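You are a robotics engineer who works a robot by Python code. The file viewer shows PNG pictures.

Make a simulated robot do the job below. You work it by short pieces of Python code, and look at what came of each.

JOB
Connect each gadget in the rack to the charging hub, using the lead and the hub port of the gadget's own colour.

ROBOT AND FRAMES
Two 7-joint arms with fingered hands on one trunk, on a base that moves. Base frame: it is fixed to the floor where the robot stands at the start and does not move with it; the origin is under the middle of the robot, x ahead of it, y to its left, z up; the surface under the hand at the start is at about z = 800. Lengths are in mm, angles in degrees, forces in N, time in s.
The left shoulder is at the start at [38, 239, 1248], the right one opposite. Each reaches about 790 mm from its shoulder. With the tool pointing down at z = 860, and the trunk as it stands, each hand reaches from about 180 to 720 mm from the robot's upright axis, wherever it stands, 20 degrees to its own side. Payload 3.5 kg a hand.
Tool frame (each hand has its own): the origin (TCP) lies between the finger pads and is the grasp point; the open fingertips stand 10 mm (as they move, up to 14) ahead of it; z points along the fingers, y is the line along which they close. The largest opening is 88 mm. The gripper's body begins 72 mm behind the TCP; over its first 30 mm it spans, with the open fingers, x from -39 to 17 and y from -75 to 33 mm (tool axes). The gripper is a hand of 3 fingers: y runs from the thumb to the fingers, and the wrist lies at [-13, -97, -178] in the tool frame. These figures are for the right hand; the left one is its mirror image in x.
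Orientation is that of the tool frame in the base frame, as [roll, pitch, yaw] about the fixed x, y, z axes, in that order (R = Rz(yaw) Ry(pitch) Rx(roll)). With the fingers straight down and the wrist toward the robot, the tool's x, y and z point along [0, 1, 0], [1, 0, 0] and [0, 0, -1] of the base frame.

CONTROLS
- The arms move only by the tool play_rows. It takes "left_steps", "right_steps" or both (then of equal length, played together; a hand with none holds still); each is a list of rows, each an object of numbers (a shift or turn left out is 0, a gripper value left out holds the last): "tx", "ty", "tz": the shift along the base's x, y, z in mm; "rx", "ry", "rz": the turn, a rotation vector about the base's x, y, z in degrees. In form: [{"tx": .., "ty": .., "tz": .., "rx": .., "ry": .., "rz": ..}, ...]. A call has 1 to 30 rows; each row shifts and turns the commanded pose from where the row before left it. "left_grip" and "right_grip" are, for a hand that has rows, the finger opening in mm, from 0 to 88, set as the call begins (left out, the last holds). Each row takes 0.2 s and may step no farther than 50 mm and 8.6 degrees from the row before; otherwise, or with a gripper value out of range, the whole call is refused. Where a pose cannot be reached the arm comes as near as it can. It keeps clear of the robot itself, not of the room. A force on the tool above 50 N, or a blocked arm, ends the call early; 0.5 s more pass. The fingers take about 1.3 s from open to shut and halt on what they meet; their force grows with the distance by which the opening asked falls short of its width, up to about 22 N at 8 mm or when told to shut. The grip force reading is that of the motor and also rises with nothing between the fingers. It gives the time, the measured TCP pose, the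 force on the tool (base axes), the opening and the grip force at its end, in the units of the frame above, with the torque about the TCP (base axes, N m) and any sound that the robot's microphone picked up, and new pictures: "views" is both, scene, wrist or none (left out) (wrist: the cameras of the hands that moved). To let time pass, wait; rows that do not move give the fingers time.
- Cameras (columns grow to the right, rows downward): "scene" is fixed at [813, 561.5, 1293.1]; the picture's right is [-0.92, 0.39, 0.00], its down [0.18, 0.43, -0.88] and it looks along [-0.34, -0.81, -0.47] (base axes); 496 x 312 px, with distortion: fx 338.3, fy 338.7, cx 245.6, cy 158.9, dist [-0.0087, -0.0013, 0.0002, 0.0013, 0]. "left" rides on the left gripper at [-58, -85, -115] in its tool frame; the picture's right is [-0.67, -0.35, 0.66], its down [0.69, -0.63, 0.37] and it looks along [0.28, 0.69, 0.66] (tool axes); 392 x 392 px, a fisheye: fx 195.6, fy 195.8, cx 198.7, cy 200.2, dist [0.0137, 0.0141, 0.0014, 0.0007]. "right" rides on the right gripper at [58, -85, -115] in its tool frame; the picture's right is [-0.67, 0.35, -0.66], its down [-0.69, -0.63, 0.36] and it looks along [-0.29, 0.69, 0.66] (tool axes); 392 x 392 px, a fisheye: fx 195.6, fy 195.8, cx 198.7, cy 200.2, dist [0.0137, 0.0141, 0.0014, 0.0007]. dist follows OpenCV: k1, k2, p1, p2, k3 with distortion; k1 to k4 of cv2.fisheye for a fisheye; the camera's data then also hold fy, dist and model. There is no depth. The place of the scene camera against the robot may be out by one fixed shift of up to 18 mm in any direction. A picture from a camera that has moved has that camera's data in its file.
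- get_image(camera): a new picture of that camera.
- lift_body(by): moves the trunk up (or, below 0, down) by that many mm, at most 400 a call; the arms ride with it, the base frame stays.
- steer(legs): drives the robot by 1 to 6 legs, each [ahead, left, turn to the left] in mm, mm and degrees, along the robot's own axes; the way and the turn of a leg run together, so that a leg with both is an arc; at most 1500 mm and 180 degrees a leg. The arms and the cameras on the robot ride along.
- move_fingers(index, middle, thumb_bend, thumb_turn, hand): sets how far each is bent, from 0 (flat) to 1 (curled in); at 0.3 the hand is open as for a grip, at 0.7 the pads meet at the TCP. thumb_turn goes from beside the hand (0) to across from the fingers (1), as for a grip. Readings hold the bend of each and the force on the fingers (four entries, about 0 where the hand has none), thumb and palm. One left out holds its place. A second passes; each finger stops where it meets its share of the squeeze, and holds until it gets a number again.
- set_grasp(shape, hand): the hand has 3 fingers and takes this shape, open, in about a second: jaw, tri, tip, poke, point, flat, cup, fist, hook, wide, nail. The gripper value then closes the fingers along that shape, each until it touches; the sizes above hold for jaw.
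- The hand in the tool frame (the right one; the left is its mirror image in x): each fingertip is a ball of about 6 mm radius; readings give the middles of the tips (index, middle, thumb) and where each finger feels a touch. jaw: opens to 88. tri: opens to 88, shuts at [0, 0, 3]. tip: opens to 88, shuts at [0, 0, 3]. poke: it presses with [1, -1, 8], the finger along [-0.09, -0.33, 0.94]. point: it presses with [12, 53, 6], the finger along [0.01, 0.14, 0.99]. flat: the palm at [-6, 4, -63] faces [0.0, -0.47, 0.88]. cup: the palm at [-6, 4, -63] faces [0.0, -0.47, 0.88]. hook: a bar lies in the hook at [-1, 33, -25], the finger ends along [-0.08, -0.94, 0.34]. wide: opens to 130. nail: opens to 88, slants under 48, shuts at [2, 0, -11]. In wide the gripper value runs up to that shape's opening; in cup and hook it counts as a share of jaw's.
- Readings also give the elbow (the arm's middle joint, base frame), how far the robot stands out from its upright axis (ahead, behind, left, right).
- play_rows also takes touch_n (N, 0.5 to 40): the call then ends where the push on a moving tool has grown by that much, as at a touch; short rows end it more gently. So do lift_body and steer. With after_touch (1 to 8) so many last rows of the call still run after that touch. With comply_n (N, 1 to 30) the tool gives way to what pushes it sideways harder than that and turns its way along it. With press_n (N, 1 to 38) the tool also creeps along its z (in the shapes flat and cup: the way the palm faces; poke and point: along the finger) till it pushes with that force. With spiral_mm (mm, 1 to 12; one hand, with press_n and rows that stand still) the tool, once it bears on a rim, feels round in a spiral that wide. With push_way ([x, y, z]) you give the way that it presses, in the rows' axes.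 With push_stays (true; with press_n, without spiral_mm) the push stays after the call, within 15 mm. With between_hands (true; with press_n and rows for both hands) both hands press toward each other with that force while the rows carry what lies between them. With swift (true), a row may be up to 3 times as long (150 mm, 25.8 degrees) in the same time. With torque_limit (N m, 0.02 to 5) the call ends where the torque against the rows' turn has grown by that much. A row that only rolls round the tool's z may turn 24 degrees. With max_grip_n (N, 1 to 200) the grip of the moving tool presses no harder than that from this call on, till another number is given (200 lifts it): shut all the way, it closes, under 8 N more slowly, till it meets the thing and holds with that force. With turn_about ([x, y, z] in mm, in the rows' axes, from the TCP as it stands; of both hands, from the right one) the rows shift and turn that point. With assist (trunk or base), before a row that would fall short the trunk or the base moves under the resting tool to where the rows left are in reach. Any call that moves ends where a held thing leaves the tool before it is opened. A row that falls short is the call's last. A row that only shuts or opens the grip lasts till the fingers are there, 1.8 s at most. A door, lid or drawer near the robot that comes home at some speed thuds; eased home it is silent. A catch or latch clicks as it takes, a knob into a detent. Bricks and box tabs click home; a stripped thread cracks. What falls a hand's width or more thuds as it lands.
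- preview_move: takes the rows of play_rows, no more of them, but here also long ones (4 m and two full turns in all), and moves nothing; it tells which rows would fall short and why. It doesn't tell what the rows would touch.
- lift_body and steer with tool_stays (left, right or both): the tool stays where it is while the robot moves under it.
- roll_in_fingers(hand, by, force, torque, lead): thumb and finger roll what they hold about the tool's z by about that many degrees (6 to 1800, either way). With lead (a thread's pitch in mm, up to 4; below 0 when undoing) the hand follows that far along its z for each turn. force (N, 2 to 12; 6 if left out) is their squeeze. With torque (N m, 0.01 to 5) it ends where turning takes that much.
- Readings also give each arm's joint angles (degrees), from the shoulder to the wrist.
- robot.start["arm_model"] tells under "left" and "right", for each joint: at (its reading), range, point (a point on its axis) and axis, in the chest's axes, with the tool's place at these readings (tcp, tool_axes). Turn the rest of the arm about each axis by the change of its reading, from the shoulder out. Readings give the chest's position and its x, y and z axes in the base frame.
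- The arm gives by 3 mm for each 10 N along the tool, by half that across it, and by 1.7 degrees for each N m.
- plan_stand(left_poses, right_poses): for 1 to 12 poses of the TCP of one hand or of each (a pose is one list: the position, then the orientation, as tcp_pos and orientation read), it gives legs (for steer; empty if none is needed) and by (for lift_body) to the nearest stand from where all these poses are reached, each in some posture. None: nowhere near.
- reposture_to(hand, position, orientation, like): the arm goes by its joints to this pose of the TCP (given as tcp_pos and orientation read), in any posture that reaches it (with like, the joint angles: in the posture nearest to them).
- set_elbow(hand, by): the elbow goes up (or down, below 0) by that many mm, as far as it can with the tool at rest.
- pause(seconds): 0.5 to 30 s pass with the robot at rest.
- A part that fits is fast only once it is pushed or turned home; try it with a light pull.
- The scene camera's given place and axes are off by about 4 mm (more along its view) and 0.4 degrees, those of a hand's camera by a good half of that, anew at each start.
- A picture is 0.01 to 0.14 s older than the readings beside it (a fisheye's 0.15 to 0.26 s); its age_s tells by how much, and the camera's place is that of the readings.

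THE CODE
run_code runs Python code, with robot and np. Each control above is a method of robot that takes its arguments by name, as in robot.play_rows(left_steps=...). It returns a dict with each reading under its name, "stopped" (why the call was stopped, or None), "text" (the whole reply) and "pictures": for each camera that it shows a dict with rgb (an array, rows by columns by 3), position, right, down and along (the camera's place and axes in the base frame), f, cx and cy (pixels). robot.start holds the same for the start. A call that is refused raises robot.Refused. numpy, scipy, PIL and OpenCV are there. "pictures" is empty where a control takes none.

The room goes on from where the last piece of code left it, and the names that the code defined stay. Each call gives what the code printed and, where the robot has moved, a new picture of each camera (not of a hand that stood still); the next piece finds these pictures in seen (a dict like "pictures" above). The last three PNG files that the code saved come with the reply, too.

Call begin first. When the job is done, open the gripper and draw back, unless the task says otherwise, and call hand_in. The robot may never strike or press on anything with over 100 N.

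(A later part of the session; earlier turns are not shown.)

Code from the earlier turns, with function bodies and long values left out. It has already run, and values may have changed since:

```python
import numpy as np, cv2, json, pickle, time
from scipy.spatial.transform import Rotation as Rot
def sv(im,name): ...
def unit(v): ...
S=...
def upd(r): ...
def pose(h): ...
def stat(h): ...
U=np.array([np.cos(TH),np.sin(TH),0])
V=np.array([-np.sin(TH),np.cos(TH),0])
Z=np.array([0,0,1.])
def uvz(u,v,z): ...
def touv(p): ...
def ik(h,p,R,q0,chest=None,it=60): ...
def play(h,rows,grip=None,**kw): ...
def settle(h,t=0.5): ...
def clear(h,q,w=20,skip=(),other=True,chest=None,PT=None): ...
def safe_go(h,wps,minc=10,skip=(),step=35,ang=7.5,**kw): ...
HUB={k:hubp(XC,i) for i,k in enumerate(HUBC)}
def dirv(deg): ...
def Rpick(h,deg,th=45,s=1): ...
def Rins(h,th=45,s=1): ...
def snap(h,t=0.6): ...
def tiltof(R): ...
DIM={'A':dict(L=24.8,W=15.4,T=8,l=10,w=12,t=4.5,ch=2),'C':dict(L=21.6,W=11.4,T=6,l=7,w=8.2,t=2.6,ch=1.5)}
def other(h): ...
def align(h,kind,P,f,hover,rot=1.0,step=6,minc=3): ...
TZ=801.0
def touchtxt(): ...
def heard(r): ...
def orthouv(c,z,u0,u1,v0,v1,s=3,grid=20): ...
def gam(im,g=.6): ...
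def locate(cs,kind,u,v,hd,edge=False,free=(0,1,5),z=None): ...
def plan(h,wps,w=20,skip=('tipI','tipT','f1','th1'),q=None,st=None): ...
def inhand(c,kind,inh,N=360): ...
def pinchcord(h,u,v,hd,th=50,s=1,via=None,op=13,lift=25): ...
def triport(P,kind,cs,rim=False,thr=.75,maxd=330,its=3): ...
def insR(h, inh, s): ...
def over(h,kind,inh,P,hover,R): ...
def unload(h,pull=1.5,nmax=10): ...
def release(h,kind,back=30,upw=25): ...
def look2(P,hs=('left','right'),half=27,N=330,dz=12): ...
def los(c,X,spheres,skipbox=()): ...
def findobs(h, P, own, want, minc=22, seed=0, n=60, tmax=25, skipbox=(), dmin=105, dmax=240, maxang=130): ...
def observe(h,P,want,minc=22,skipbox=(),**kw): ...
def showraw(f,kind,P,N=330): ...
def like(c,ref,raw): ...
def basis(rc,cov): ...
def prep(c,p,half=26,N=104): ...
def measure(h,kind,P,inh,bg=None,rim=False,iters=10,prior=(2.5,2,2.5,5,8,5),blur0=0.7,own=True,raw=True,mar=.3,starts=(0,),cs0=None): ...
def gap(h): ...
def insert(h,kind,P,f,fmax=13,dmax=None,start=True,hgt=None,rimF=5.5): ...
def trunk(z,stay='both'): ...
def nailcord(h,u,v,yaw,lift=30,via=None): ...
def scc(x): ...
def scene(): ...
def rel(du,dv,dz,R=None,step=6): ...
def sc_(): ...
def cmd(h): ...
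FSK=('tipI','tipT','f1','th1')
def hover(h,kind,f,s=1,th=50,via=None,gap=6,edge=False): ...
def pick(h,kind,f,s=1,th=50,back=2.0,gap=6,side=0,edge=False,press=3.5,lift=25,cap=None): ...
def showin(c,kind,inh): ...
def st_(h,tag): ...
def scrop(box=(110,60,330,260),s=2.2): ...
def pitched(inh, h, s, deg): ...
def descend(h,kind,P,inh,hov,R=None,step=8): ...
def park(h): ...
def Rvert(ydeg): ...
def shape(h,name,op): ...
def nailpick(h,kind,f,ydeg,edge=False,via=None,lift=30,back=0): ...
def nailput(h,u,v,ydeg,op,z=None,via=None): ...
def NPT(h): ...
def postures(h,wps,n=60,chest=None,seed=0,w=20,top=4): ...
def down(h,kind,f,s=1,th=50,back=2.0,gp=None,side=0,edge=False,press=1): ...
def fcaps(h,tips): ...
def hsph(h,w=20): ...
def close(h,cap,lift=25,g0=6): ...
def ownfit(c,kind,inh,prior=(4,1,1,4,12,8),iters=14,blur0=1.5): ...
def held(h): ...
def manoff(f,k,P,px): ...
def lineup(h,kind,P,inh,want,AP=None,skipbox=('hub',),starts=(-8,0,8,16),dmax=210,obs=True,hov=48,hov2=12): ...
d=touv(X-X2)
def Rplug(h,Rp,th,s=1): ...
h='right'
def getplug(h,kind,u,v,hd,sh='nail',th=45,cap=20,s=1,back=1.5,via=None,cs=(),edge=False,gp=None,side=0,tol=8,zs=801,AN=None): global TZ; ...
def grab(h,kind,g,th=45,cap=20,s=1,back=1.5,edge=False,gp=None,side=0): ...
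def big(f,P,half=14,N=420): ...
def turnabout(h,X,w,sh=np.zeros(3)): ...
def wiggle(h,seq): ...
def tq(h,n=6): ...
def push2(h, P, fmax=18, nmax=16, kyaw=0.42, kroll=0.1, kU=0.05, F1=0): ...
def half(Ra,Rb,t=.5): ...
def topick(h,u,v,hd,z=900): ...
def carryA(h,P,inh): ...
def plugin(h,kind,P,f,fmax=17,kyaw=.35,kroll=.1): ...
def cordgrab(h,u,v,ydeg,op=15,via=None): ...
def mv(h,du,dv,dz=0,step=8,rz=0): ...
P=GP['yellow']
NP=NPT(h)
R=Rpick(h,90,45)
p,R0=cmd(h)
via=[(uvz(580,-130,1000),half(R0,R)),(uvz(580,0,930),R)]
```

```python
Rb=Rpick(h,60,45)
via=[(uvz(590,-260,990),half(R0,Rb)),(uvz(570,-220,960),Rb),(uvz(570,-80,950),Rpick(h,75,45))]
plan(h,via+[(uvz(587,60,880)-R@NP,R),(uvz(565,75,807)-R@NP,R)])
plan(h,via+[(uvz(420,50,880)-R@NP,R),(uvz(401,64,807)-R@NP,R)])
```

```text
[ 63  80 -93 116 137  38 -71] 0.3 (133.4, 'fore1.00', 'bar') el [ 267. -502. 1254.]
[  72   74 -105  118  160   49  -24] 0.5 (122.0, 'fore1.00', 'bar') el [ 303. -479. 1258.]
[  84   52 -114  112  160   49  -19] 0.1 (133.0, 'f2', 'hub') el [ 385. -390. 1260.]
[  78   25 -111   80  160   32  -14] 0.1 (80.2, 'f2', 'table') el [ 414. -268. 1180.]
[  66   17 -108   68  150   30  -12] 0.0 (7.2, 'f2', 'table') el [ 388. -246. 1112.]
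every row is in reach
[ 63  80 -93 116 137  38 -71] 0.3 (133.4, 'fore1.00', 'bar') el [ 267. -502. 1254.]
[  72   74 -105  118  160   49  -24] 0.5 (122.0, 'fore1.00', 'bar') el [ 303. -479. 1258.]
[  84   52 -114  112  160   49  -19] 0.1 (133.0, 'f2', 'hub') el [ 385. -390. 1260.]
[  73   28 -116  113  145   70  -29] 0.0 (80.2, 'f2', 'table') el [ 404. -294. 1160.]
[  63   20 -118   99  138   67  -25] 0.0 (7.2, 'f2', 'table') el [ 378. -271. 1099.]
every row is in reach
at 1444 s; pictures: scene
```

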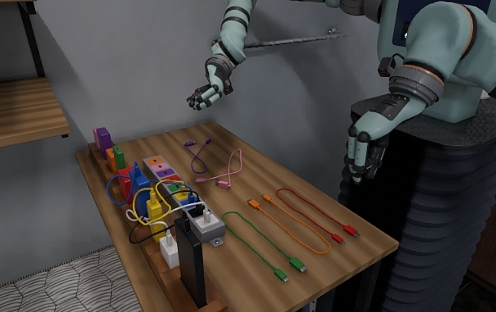

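```python
stat(h); print(robot.start['arm_model']['right'] if False else [j['range'] for j in robot.start['arm_model']['right']['joints']] if 'joints' in robot.start['arm_model']['right'] else robot.start['arm_model']['right'].keys())
R5=Rins(h,55)
via=[(uvz(640,-250,1030),R5),(uvz(590,-260,990),half(R5,Rb)),(uvz(570,-220,960),Rb),(uvz(570,-80,950),Rpick(h,75,45))]
plan(h,via+[(uvz(587,60,880)-R@NP,R),(uvz(565,75,807)-R@NP,R)])
plan(h,via+[(uvz(420,50,880)-R@NP,R),(uvz(401,64,807)-R@NP,R)])
```

```text
right p [ 651.4 -139.4 1029.2] o [168.3  60.3 174.8] F [ 0.8 -0.4  0.4] w 17.5 g 0.0 q [  72   81  -97  112  112   19 -101] el [ 356 -443 1279] stop None
dict_keys(['at', 'range', 'point', 'axis', 'slides', 'tcp', 'tool_axes'])
[ 72  74 -82  93 132 -32 -82] 0.4 (143.5, 'fore1.00', 'wall') el [ 307. -476. 1271.]
[ 67  82 -92 108 144   8 -54] 0.5 (134.6, 'fore1.00', 'wall') el [ 268. -501. 1269.]
[  72   74 -105  118  160   49  -24] 0.5 (133.0, 'fore1.00', 'bar') el [ 303. -479. 1258.]
[  84   52 -114  112  160   49  -19] 0.1 (133.0, 'f2', 'hub') el [ 385. -390. 1260.]
[  78   25 -111   80  160   32  -14] 0.1 (80.2, 'f2', 'table') el [ 414. -268. 1180.]
[  66   17 -108   68  150   30  -12] 0.0 (7.2, 'f2', 'table') el [ 388. -246. 1112.]
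every row is in reach
[ 72  74 -82  93 132 -32 -82] 0.4 (143.5, 'fore1.00', 'wall') el [ 307. -476. 1271.]
[ 67  82 -92 108 144   8 -54] 0.5 (134.6, 'fore1.00', 'wall') el [ 268. -501. 1269.]
[  72   74 -105  118  160   49  -24] 0.5 (133.0, 'fore1.00', 'bar') el [ 303. -479. 1258.]
[  84   52 -114  112  160   49  -19] 0.1 (133.0, 'f2', 'hub') el [ 385. -390. 1260.]
[  73   28 -116  113  145   70  -29] 0.0 (80.2, 'f2', 'table') el [ 404. -294. 1160.]
[  63   20 -118   99  138   67  -25] 0.0 (7.2, 'f2', 'table') el [ 378. -271. 1099.]
every row is in reach
at 1444 s; pictures: scene
```

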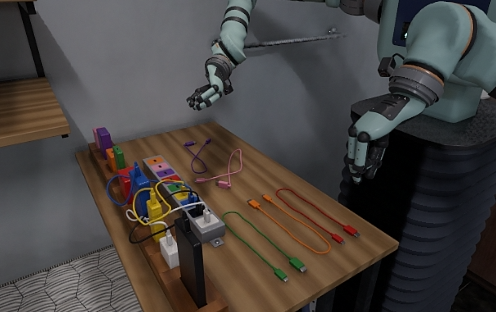

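```python
code='''
def repost(h,p,R,like,minc=40,do=True):
    q1,e=ik(h,p,R,np.array(like,float),it=60); q0=np.array(S.r[h+'_joint angles'],float); w=S.r[h+'_width']
    cl=min((clear(h,q0+(q1-q0)*t,w) for t in np.linspace(0,1,25)),key=lambda x:x[0])
    print('repost',np.round(q1),round(e,1),cl)
    if not do or e>1 or cl[0]<minc: return False
    r=upd(robot.reposture_to(hand=h,position=[float(x) for x in p],orientation=[float(x) for x in Rot.from_matrix(R).as_euler('xyz',degrees=True)],like=[float(x) for x in q1])); S.cmd.pop(h,None)
    print(r['stopped'],np.round(r[h+'_joint angles'])); return not r['stopped']
'''
open('lib41.py','w').write(code); exec(code)
if repost(h,uvz(570,-220,1000),Rb,[10,45,-15,117,45,-60,95]):
    via=[(uvz(570,-80,950),Rpick(h,75,45))]
    plan(h,via+[(uvz(587,60,880)-R@NP,R),(uvz(565,75,807)-R@NP,R)])
    plan(h,via+[(uvz(420,50,880)-R@NP,R),(uvz(401,64,807)-R@NP,R)])
```

```text
repost [ 13.  43. -14. 121.  45. -71. 104.] 0.0 (96.0, 'fore1.00', 'bar')
None [ 12.  42. -13. 122.  46. -72. 103.]
[ 20  29 -29 111  38 -64  94] 0.0 (133.0, 'f2', 'hub') el [ 228. -365. 1001.]
[ 34  14 -45  80  35 -42  79] 0.0 (80.2, 'f2', 'table') el [ 289. -273. 1006.]
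[ 30   8 -47  67  26 -28  75] 0.0 (7.2, 'f2', 'table') el [ 270. -246.  991.]
every row is in reach
[ 20  29 -29 111  38 -64  94] 0.0 (133.0, 'f2', 'hub') el [ 228. -365. 1001.]
[  7  18 -49 112  17 -55  89] 0.0 (80.2, 'f2', 'table') el [ 152. -307.  958.]
[  4  14 -52  99   4 -39  87] 0.0 (7.2, 'f2', 'table') el [ 130. -290.  952.]
every row is in reach
at 1448 s; pictures: scene, right
```

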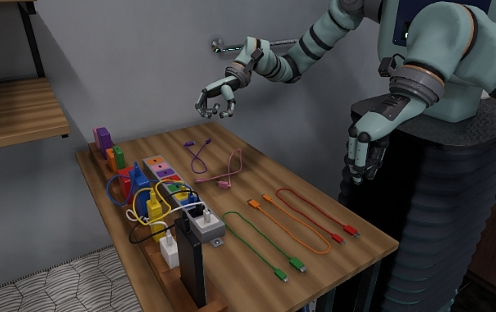

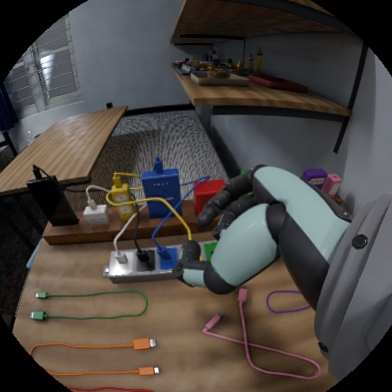

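```python
inh=getplug(h,'A',565,75,90,via=via,back=0.5)
```

```text
plug [562.4  72.9 805. ] head 93.9 sd [0.4 0.4 0.3] sc [14.9 23.1] off 0.3 step 0.28
  odd touch gap 38.8 ff 0.1 0.0 Fz 0.0 ballz [11.8, 10.8] stopped in row 7 (right hand): the force on the tool changed by as muc
Traceback (most recent call last):
  File "code195", line 1, in <module>
    inh=getplug(h,'A',565,75,90,via=via,back=0.5)
AssertionError
at 1460 s; pictures: scene, right, p.png
```

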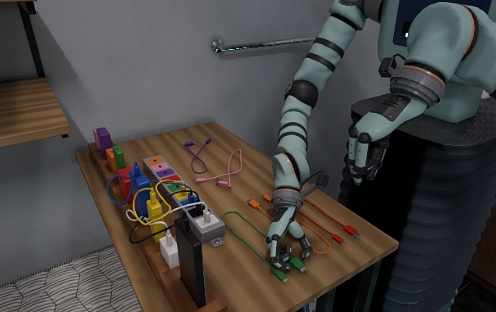

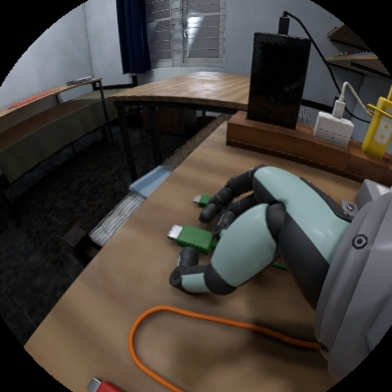

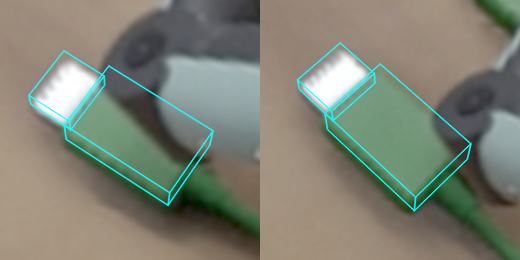

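```python
code='''
def finish(h,kind,g,th=45,back=.5,cap=20,s=1,more=True):
    R=Rpick(h,g['hd'],th,s); NP=NPT(h)
    if more:
        r=play(h,[dict(tz=-1.5)]*8,touch_n=3); st_(h,'down')
    assert (pose(h)[0]+R@NP)[2]<TZ+9,'not down'
    b=g['p']-dirv(g['hd'])*back; pin=(R.T@(g['p']-np.r_[b[:2],TZ+5.5])+NP); pin[1]=0; inh=(pin,R.T@g['R'])
    assert close(h,cap,g0=6),'not held'
    c=snap(h); tips=c['tips'][h]; inh=(inh[0]+[0,(tips[0][1]+tips[2][1])/2,0],inh[1])
    if s==1: inh=ownfit(c,kind,inh)
    print('theta',round(np.degrees(np.arctan2(inh[1][2,0],abs(inh[1][0,0]))),1),'inh',inh[0].round(1),'tips',tips[[0,2]].round(1).tolist())
    sv(showin(c,kind,inh),'p.png'); return inh
'''
open('lib42.py','w').write(code); exec(code)
inh=finish(h,'A',S.g)
```

```text
down gap 39.3 ff 0.0 0.1 Fz 0.3 ballz [6.3, 6.2] stopped in row 5 (right hand): the force on the tool changed by as muc
  closed gap 25.8 ff 6.5 6.1 Fz 3.1 ballz [7.3, 8.0] 
  tight gap 25.4 ff 16.7 16.7 Fz 0.0 ballz [30.1, 31.4] 
in-hand change [ 0.9  0.4 -0.7] [ 1.7 -0.5 -3.9] [11.4]
theta 44.5 inh [ 2.  -2.6 -8.8] tips [[2.7, 10.5, -9.8], [2.2, -14.9, -12.0]]
at 1467 s; pictures: scene, right, p.png
```

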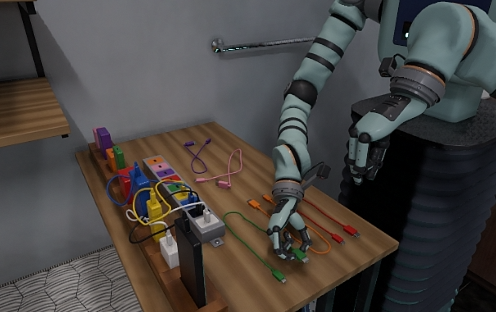

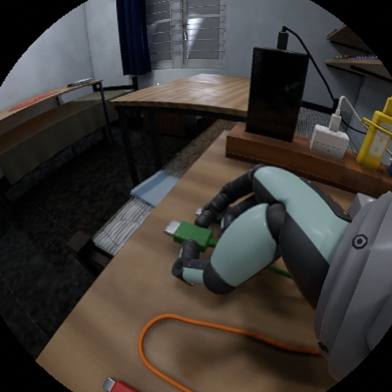

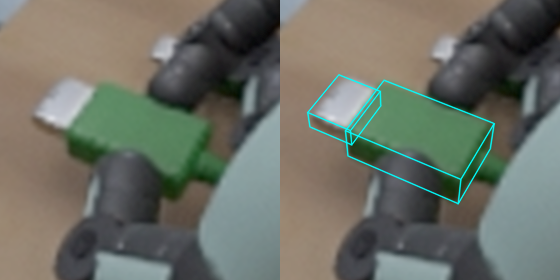

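```python
P=HUB['green']; Ri=insR(h,inh,1); p,R0=cmd(h); Rb=Rpick(h,75,45)
wps=[(uvz(560,60,910),R0),(uvz(565,-60,1000),Rb),(uvz(580,-190,1000),Rb),(uvz(600,-285,960),half(Rb,Ri)),(over(h,'A',inh,P-V*15-U*25,70,Ri),Ri),(over(h,'A',inh,P,50,Ri),Ri)]
plan(h,wps)
ok=safe_go(h,wps,minc=8,step=18,ang=5); print(ok,held(h)); st_(h,'over')
c=snap(h); inh=ownfit(c,'A',inh); sv(showin(c,'A',inh),'a.png'); sv(scrop((110,100,350,300),3.5),'b.png')
```

```text
[ 32  18 -44  92  42 -50  79] 0.0 (61.5, 'f2', 'table') el [ 284. -297. 1007.]
[ 24  27 -28 117  42 -76 101] 0.0 (117.6, 'cam', 'o:cam') el [ 249. -353. 1006.]
[ 18  46 -18 114  59 -61  85] 0.0 (119.1, 'fore1.00', 'bar') el [ 213. -441. 1051.]
[ 23  63 -29  97  95 -34 -18] 0.0 (70.5, 'fore1.00', 'bar') el [ 217. -491. 1123.]
[ 29  52 -30  85 100 -48 -90] 0.4 (73.7, 'fore1.00', 'bar') el [ 253. -451. 1089.]
[ 33  46 -31  76 100 -48 -94] 0.0 (76.9, 'f2', 'hub') el [ 276. -425. 1078.]
every row is in reach
True True
  over gap 24.4 ff 17.2 17.1 Fz -0.7 ballz [100.4, 103.3] 
in-hand change [ 0.1  0.1 -0.1] [-2.8 -1.9  0.7] [12.6]
at 1480 s; pictures: scene, right, a.png, b.png
```

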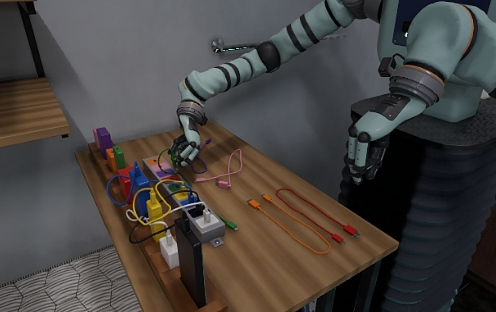

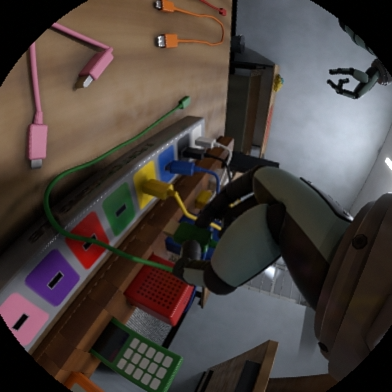

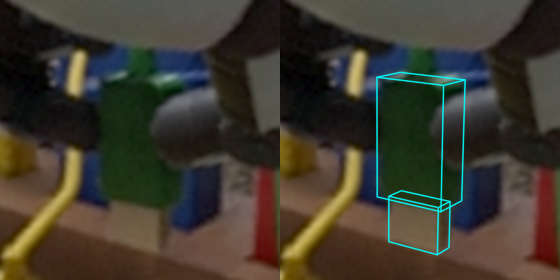

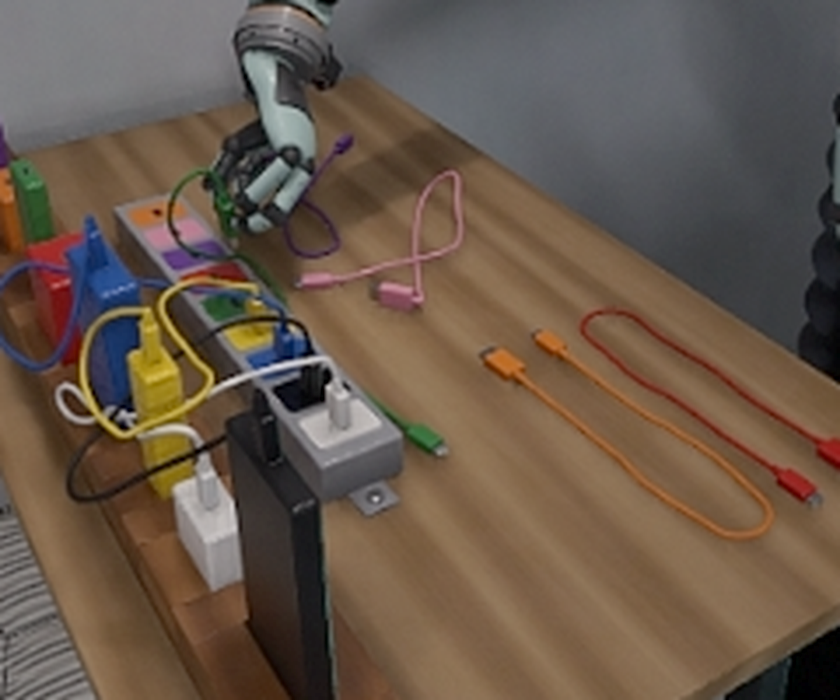

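```python
S.el=(0.25,0.42); S.vmin=-260
f=lineup(h,'A',P,inh,unit(-U*.85+V*.4+Z*.35),starts=(-6,0,6))
```

```text
view left True of 14 D 204 dir [-0.88  0.28  0.39] tcp [ 613. -141.  887.] (44.6, 'tipT', 'hub')
starts [(-6, 0.59), (0, 0.58), (6, 0.63)]
tip-port [ 0.9  1.6 12.4] tilt [-1.2  0.6 -3. ] anch [(1.0, 0.97), (1.0, 0.95)] sd [0.3 0.2 0.5 2.  0.9 0.5] sc [11.8 13.7] centre-ball [ 1.8  0.3 -1.5]
tip-port [0.  0.6 6.5] tilt [-0.3  1.9 -2.6] anch [(1.0, 0.97), (1.9, 0.89)] sd [0.2 0.2 0.4 1.4 1.  0.5] sc [11.6 23.8] centre-ball [ 2.4  0.1 -1.7]
at 1490 s; pictures: scene, right, left, m.png
```

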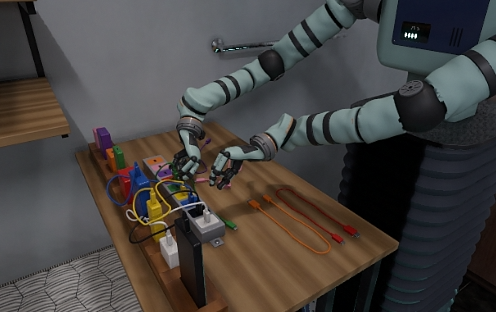

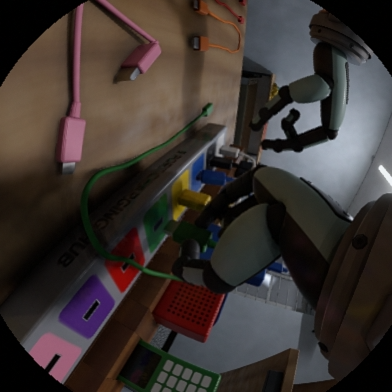

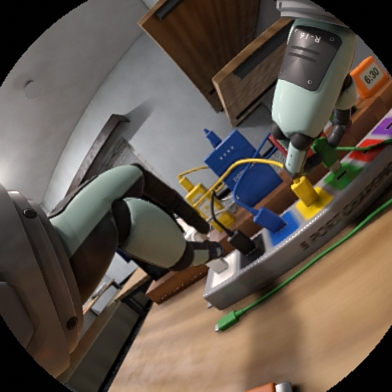

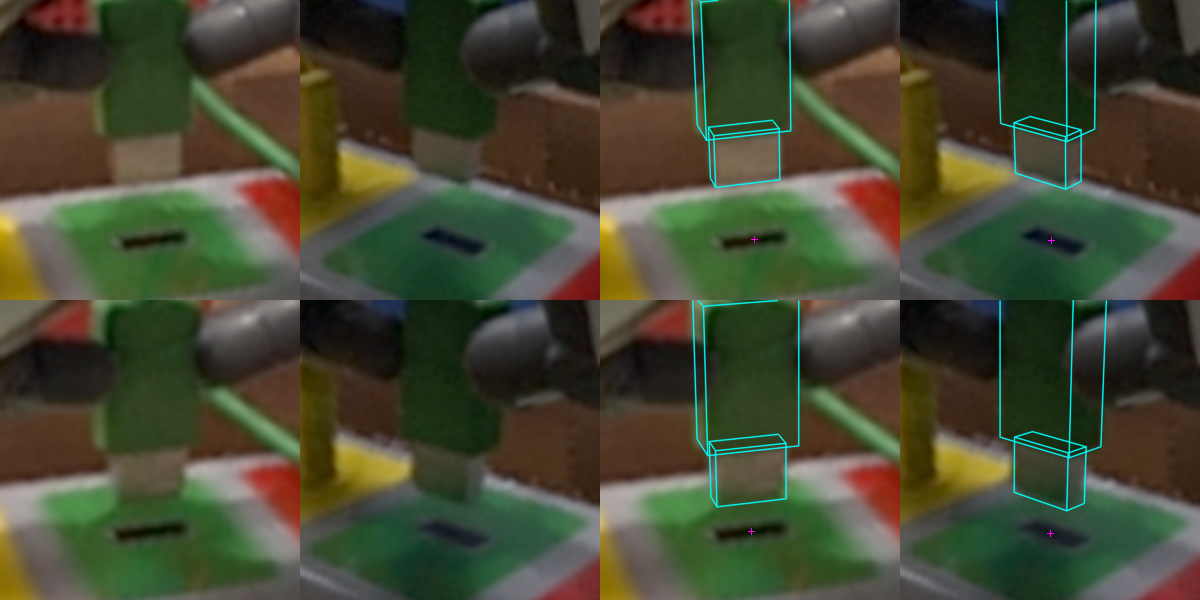

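```python
ok=plugin(h,'A',P,f,kyaw=.1,fmax=16); print(ok, S.r.get('right_touch'))
sv(look2(P),'a.png')
```

```text
1.5:1(0,-1)g18,w25 0.5:0(0,1)g18,w25 -0.5:1(1,1)g18,w25 -1.5:1(1,1)g19,w25 -2.5:2(1,2)g20,w25 -3.5:6(0,1)g21,w25
1:7(1,2)T40,w25 2:7(0,2)T40,w25 3:6(0,1)T0,w25 4:7(-0,2)T30,w25 5:11(0,2)T30,w24 6:9(-1,0)T-10,w24 7:10(0,1)T-30,w24 8:11(-0,1)T10,w24 9:12(1,0)T0,w25 10:9(-0,-1)T60,w25 heard: snap 11:9(-1,-2)T0,w25
True [[1.3, 6.1, -8.3], None, [0.0, -9.6, -8.2]]
at 1504 s; pictures: scene, right, a.png
```

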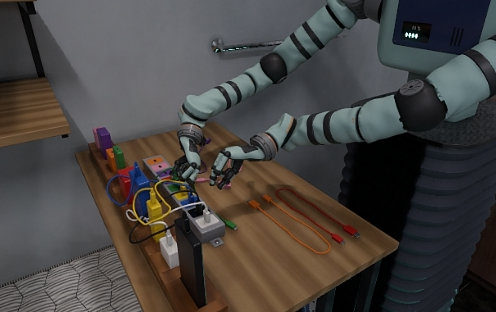

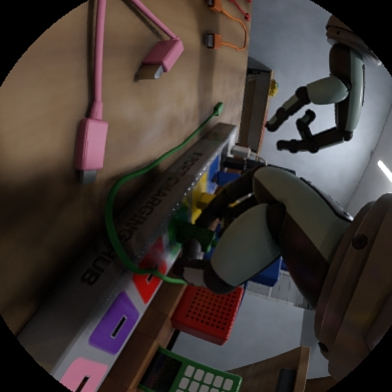

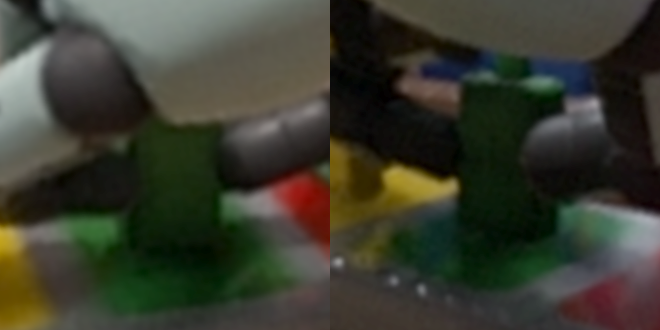

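```python
code='''
def letgo(h,kind,P,hub=True,extra=6):
    unload(h,pull=2 if hub else -2.5)
    d=-V*.4*S.sg if hub else V*0
    play(h,[dict(tx=d[0],ty=d[1])]*4,grip=DIM[kind]['W']+extra); st_(h,'open')
    mv(h,-14,0,8,step=4); mv(h,-20,0,22,step=8)
    sv(look2(P),'a.png')
    print(park(other(h)))
'''
open('lib43.py','w').write(code); exec(code)
letgo(h,'A',P)
p,R0=cmd(h); Rb=Rpick(h,75,45)
wps=[(uvz(600,-275,950),R0),(uvz(585,-240,960),half(R0,Rb)),(uvz(580,-160,940),Rb),(uvz(620,-120,910),Rpick(h,90,25))]
plan(h,wps); print(safe_go(h,wps,minc=15)); c0=snap(h)
sv(gam(orthouv(c0,804,500,680,-260,0,s=4)),'b.png')
```

```text
unload 6.7 3.7 2.5 -0.5 -1.6 -2.6
  open gap 32.7 ff 3.4 0.1 Fz -0.6 ballz [45.6, 44.9] 
True
[ 22  58 -25  98 102 -48 -85] 0.0 (81.0, 'fore1.00', 'bar') el [ 219. -479. 1097.]
[ 20  57 -26 104  80 -37  -5] 0.5 (78.4, 'fore1.00', 'bar') el [ 211. -479. 1092.]
[ 14  30 -15 108  51 -61  74] 0.5 (87.0, 'fore1.00', 'bar') el [ 195. -377.  992.]
[ 31  28 -27  92  54 -70  63] 0.0 (87.5, 'f2', 'blueG') el [ 280. -354. 1023.]
every row is in reach
True
at 1524 s; pictures: scene, right, left, a.png, b.png
```

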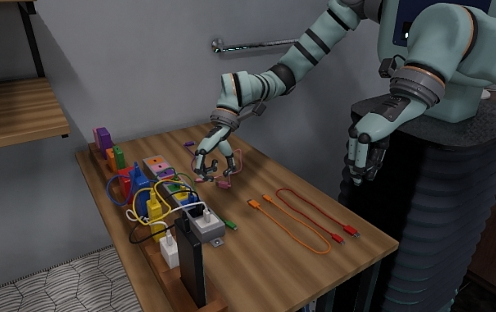

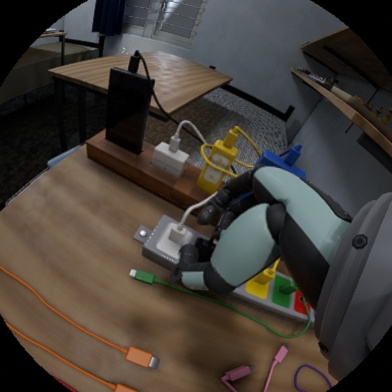

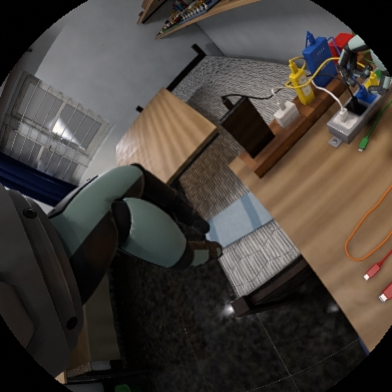

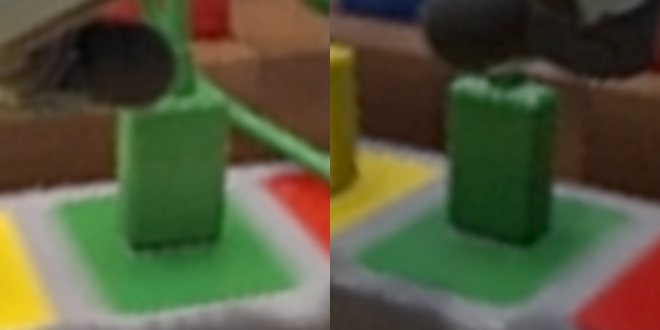

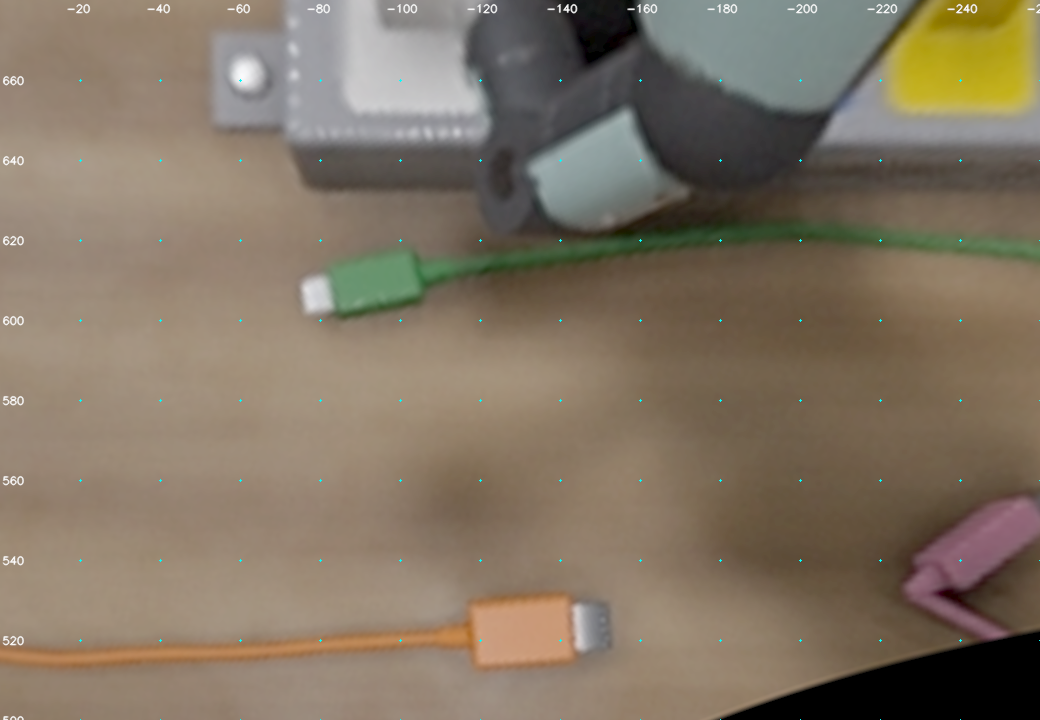

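```python
g=locate([c0],'C',609,-94,98)
play(h,[{'tx':0}]*4,grip=2); NP=NPT(h); R=Rins(h,70); p,R0=cmd(h)
tg=g['p']+Z*20-R@NP
wps=[(uvz(590,-110,900),half(R0,R)),(tg+Z*50-U*15,R),(tg,R)]
plan(h,wps+[(tg-Z*12,R)],w=2)
if safe_go(h,wps,minc=3,skip=FSK,step=15):
    r=play(h,[dict(tz=-1.5)]*12,touch_n=2); st_(h,'touch')
    d=-U*4.2; r=play(h,[dict(tx=d[0],ty=d[1])]*10,press_n=2,push_way=[0,0,-1]); st_(h,'slid')
    mv(h,0,0,40)
c0=snap(h); sv(gam(orthouv(c0,804,500,680,-220,0,s=4)),'b.png')
```

```text
plug [608.8 -93.2 804. ] head 101.4 sd [0.7 0.7 0.4] sc [9.] off 0.1 step 0.08
[ 34  38 -38  94  69 -56  11] 0.5 (96.0, 'f2', 'hub') el [ 289. -389. 1055.]
[ 43  35 -48  80  88 -58 -48] 0.5 (66.4, 'f2', 'hub') el [ 324. -363. 1071.]
[ 42  28 -47  66  91 -54 -61] 0.0 (23.6, 'f2', 'hub') el [ 327. -333. 1056.]
[ 42  27 -47  64  91 -53 -63] 0.4 (20.6, 'f2', 'table') el [ 325. -327. 1052.]
every row is in reach
  touch gap 15.4 ff 0.3 0.0 Fz 0.2 ballz [13.0, 13.9] stopped in row 9 (right hand): the force on the tool changed by as muc
  slid gap 15.4 ff 0.1 0.1 Fz -0.4 ballz [7.7, 9.5]
at 1536 s; pictures: scene, right, b.png
```

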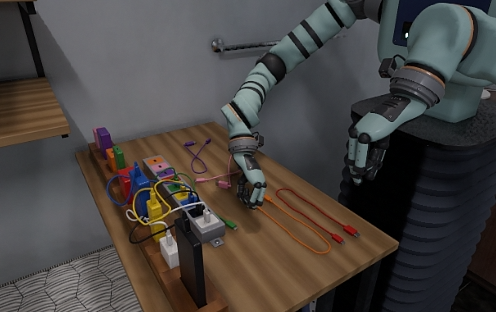

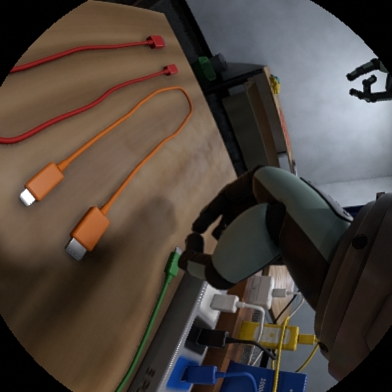

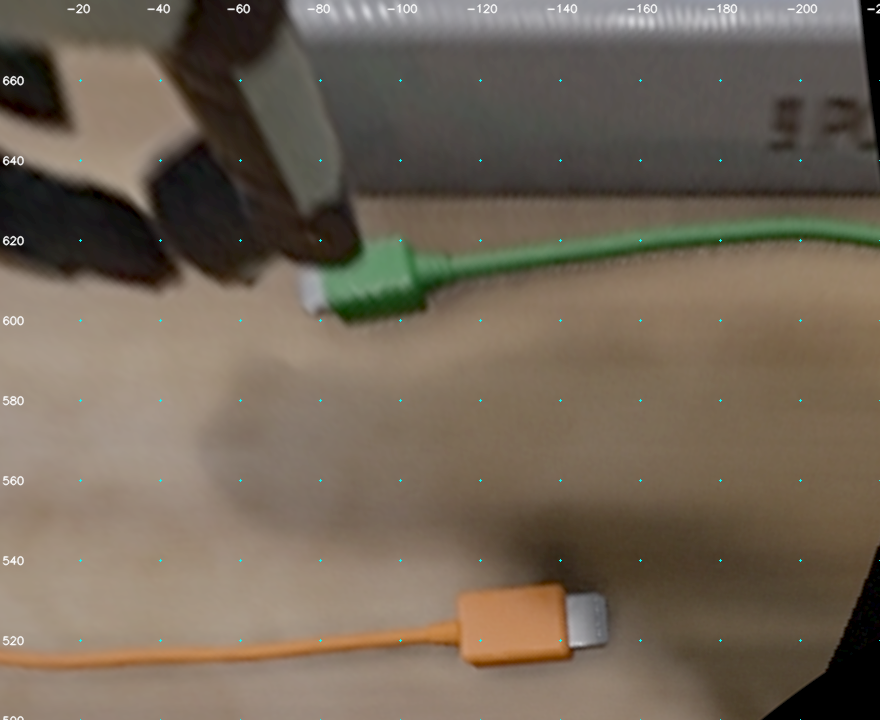

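```python
tg=uvz(621.5,-93,822)-R@NP
plan(h,[(tg+Z*25,R),(tg,R),(tg-Z*14,R)],w=2)
if safe_go(h,[(tg+Z*25,R),(tg,R)],minc=1,skip=FSK,step=10):
    r=play(h,[dict(tz=-1.5)]*9,touch_n=3); st_(h,'low')
    d=-U*4.6; r=play(h,[dict(tx=d[0],ty=d[1])]*10); st_(h,'raked')
    mv(h,3,0,3); mv(h,0,0,45)
c0=snap(h); sv(gam(orthouv(c0,804,500,680,-220,0,s=4)),'b.png')
```

```text
[ 45  29 -47  67  92 -56 -59] 0.0 (30.2, 'f2', 'hub') el [ 336. -333. 1066.]
[ 44  26 -46  61  92 -54 -64] 0.0 (13.0, 'f2', 'hub') el [ 334. -321. 1058.]
[ 44  24 -46  58  93 -53 -68] 0.0 (11.0, 'th2', 'hub') el [ 333. -313. 1054.]
every row is in reach
  low gap 15.4 ff 0.0 0.1 Fz 0.8 ballz [15.3, 17.1] stopped in row 6 (right hand): the force on the tool changed by as muc
  raked gap 15.4 ff 0.0 0.1 Fz 0.5 ballz [14.7, 16.5]
at 1546 s; pictures: scene, right, b.png
```

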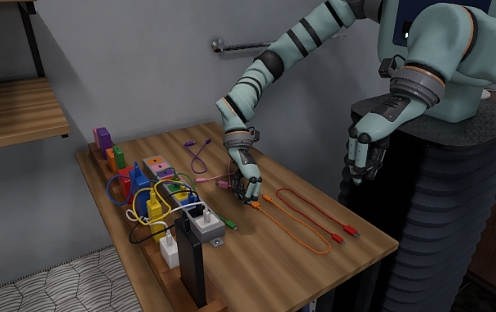

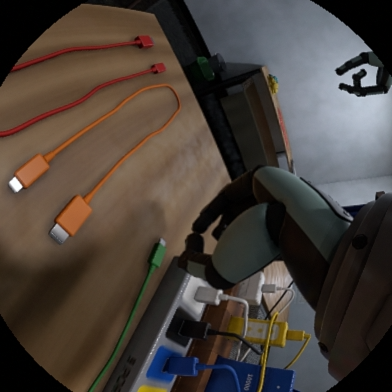

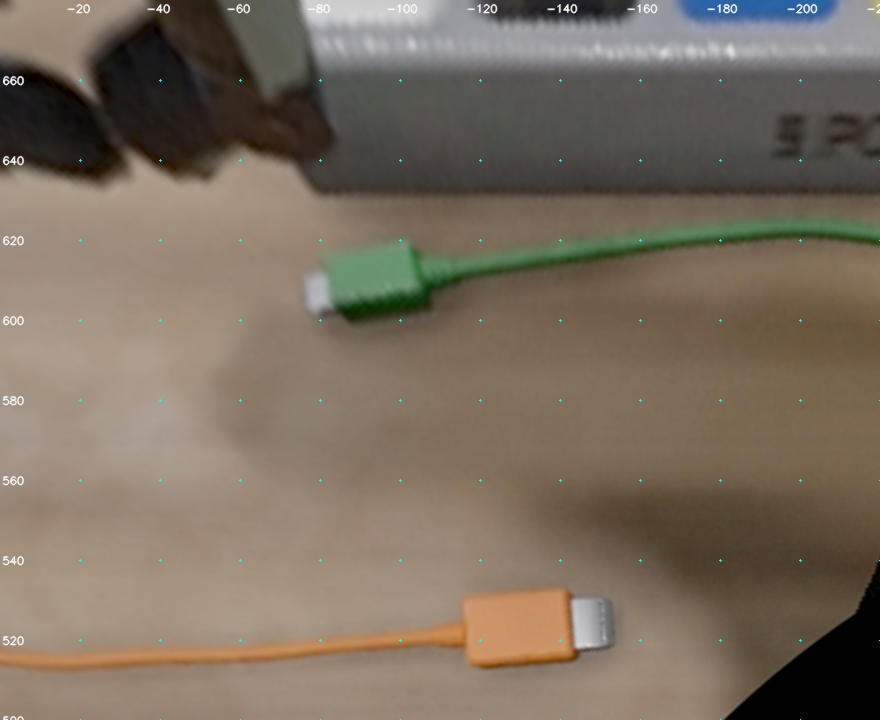

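```python
code='''
def ballz(h):
    p,R=pose(h); t=np.array(S.r[h+'_fingertips']); return (p+R@((t[0]+t[2])/2))[2]-TZ
def lower(h,zb,tn=3,fz=1.6):
    # go down till the tips are at zb over the surface, or really bear on something
    for i in range(5):
        d=ballz(h)-zb
        if d<.6: return True
        n=int(np.ceil(d/1.5)); r=play(h,[dict(tz=-d/n)]*n,touch_n=tn)
        if r['stopped']:
            r=settle(h,.5); ff=r[h+'_finger forces']
            if r[h+'_ft_force'][2]>fz or max(ff)>.6: return False
    return True
def down(h,kind,f,s=1,th=50,back=2.0,gp=None,side=0,edge=False,press=1):
    hd=f['hd']; R=Rpick(h,hd,th,s); W=DIM[kind]['T' if edge else 'W']; NP=NPT(h); gp=gp or (11 if S.r[h+'_shape']=='nail' else 6)
    play(h,[{'tx':0}]*3,grip=W+gp)
    b=f['p']-dirv(hd)*back+dirv(hd+90)*side; b[2]=TZ+(26 if edge else 19)
    tgt=b-R@NP
    if not safe_go(h,[(tgt,R)],minc=-6 if S.r[h+'_shape']=='nail' else 0,skip=FSK,step=12): return None
    c=snap(h,.5); e=tgt-c['tp2']; e[2]=0
    if np.linalg.norm(e)>0.8: play(h,[dict(tx=e[0],ty=e[1])])
    lower(h,5.5)
    if ballz(h)>9.5: st_(h,'odd touch'); return None
    st_(h,'down')
    pin=(R.T@(f['p']-np.r_[b[:2],TZ+(7.5 if edge else 5.5)])+NP); pin[1]=0
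    return (pin,R.T@f['R'])
'''
open('lib44.py','w').write(code); exec(code)
if safe_go(h,[(tg+Z*25,R),(tg,R)],minc=1,skip=FSK,step=10):
    lower(h,7.5); st_(h,'low')
    if ballz(h)<9.5:
        d=-U*4.6; r=play(h,[dict(tx=d[0],ty=d[1])]*10); st_(h,'raked')
        mv(h,3,0,3)
    mv(h,0,0,45)
c0=snap(h); sv(gam(orthouv(c0,804,500,680,-220,0,s=4)),'b.png')
```

```text
low gap 17.5 ff 0.0 0.0 Fz 1.4 ballz [15.8, 17.1]
at 1552 s; pictures: scene, right, b.png
```

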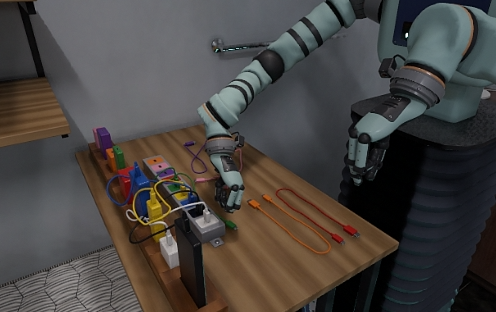

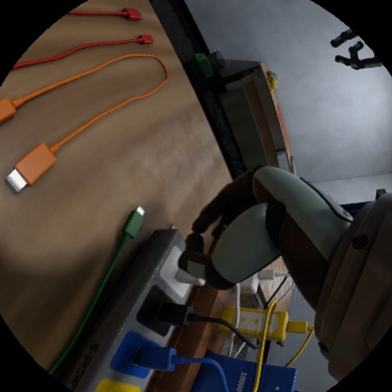

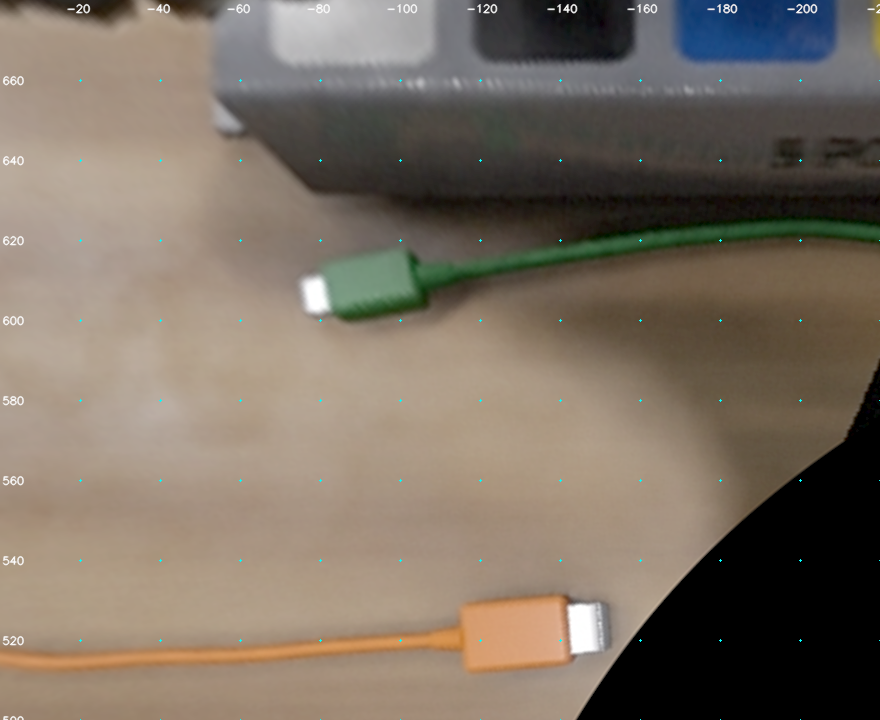

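```python
R=Rins(h,48); tg=uvz(620,-90,824)-R@NP
plan(h,[(tg+Z*35,R),(tg,R),(tg-Z*16,R),(tg-Z*16-U*46,R)],w=2)
if safe_go(h,[(tg+Z*35,R),(tg,R)],minc=1,skip=FSK,step=10):
    lower(h,7.5); st_(h,'low')
    if ballz(h)<10.5:
        d=-U*4.6; r=play(h,[dict(tx=d[0],ty=d[1])]*10); st_(h,'raked')
        mv(h,3,0,3)
    mv(h,0,0,55)
c0=snap(h); sv(gam(orthouv(c0,804,500,680,-220,0,s=4)),'b.png')
```

```text
[ 34  31 -44  82  65 -38 -61] 0.0 (42.7, 'f2', 'hub') el [ 292. -357. 1037.]
[ 34  29 -46  75  68 -32 -69] 0.0 (21.2, 'f2', 'hub') el [ 291. -345. 1030.]
[ 34  28 -48  71  71 -29 -74] 0.0 (13.7, 'f2', 'table') el [ 292. -339. 1028.]
[ 26  30 -45  83  58 -32 -63] 0.0 (13.7, 'f2', 'table') el [ 254. -358. 1011.]
every row is in reach
  low gap 17.5 ff 0.1 0.2 Fz -0.1 ballz [5.7, 7.1] 
  raked gap 17.5 ff 0.0 0.1 Fz -0.2 ballz [6.6, 8.0]
at 1562 s; pictures: scene, right, b.png
```

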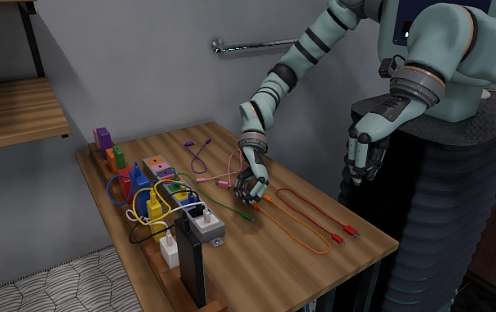

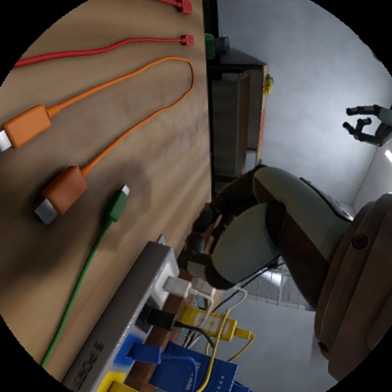

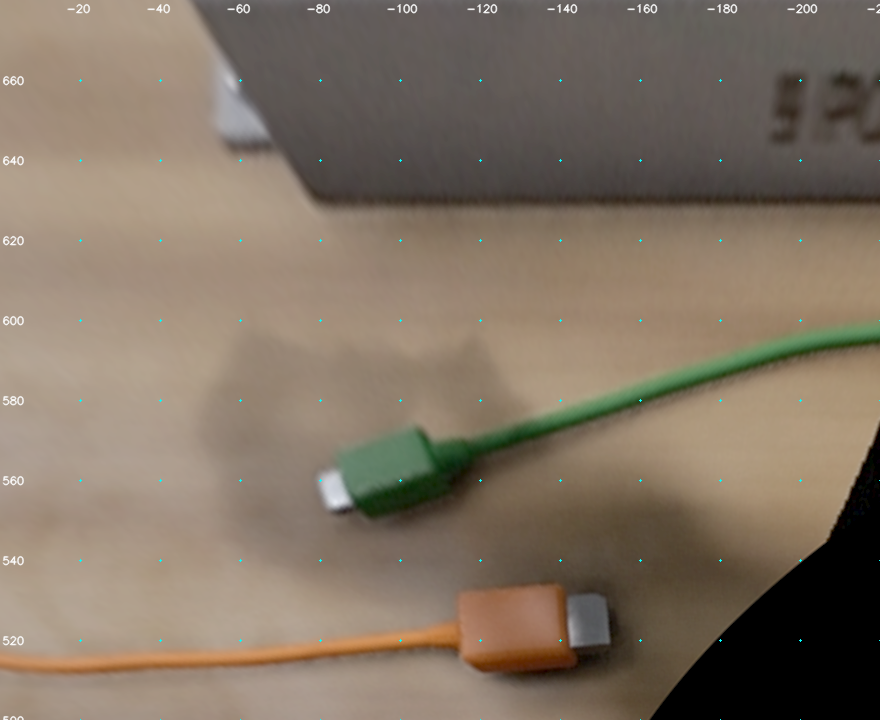

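```python
p,R0=cmd(h); Rq=Rpick(h,108,45)
via=[(uvz(570,-110,900),half(R0,Rq))]
plan(h,via+[(uvz(585,-105,890),Rq),(uvz(562,-98,807)-Rq@NP,Rq)])
inh=getplug(h,'C',562,-98,108,via=via,back=0.5,gp=9)
```

```text
[ 27  34 -29  95  78 -58  -9] 0.4 (79.4, 'f2', 'hub') el [ 258. -382. 1029.]
[ 28  30 -25  80  94 -59  22] 0.3 (69.1, 'f2', 'hub') el [ 266. -363. 1022.]
[ 24  22 -25  67  94 -52   4] 0.0 (7.2, 'f2', 'table') el [ 245. -327.  994.]
every row is in reach
plug [561.8 -98.7 804. ] head 109.4 sd [0.4 0.4 0.3] sc [8.6 9.9] off 0.5 step 0.09
  odd touch gap 32.9 ff 0.0 2.8 Fz 2.7 ballz [11.7, 12.4] 
Traceback (most recent call last):
  File "code205", line 4, in <module>
    inh=getplug(h,'C',562,-98,108,via=via,back=0.5,gp=9)
AssertionError
at 1575 s; pictures: scene, right, p.png
```

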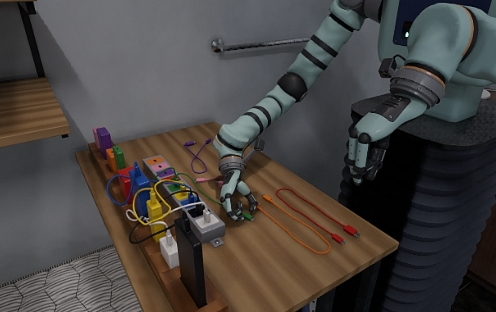

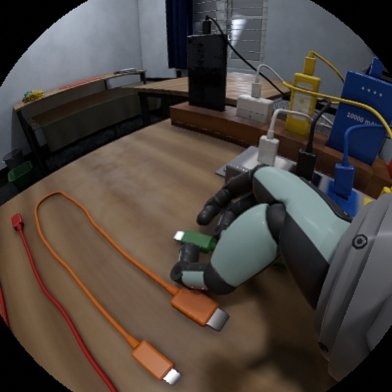

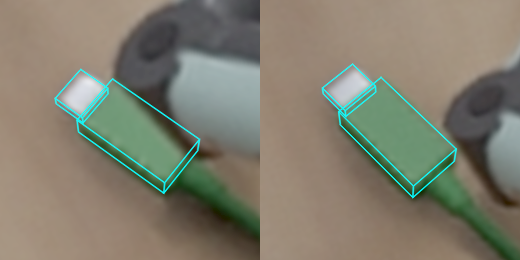

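```python
mv(h,0,0,40)
s_=open('lib39.py').read().replace("r=play(h,[dict(tz=-4)]*2+[dict(tz=-1.5)]*12,touch_n=2.5); st_(h,'down')","play(h,[dict(tz=-4)]*2); lower(h,5.5); st_(h,'down')")
open('lib45.py','w').write(s_); exec(s_)
print(cordgrab(h,579,-150,19,via=[(uvz(570,-130,880),Rpick(h,109,15))]))
mv(h,7,-58,step=5)
mv(h,0,0,-2.5); play(h,[{'tx':0}]*4,grip=14); mv(h,0,0,25,step=6); mv(h,5,10,45,step=15)
c0=snap(h); sv(gam(orthouv(c0,804,500,660,-260,-80,s=4)),'b.png')
```

```text
down gap 27.6 ff 0.1 0.0 Fz -0.6 ballz [4.3, 5.9] 
  closed gap 12.9 ff 2.6 0.0 Fz 3.0 ballz [4.3, 5.6] 
  lifted gap 12.9 ff 0.0 0.0 Fz 0.1 ballz [8.8, 10.1] 
True
at 1595 s; pictures: scene, right, b.png
```

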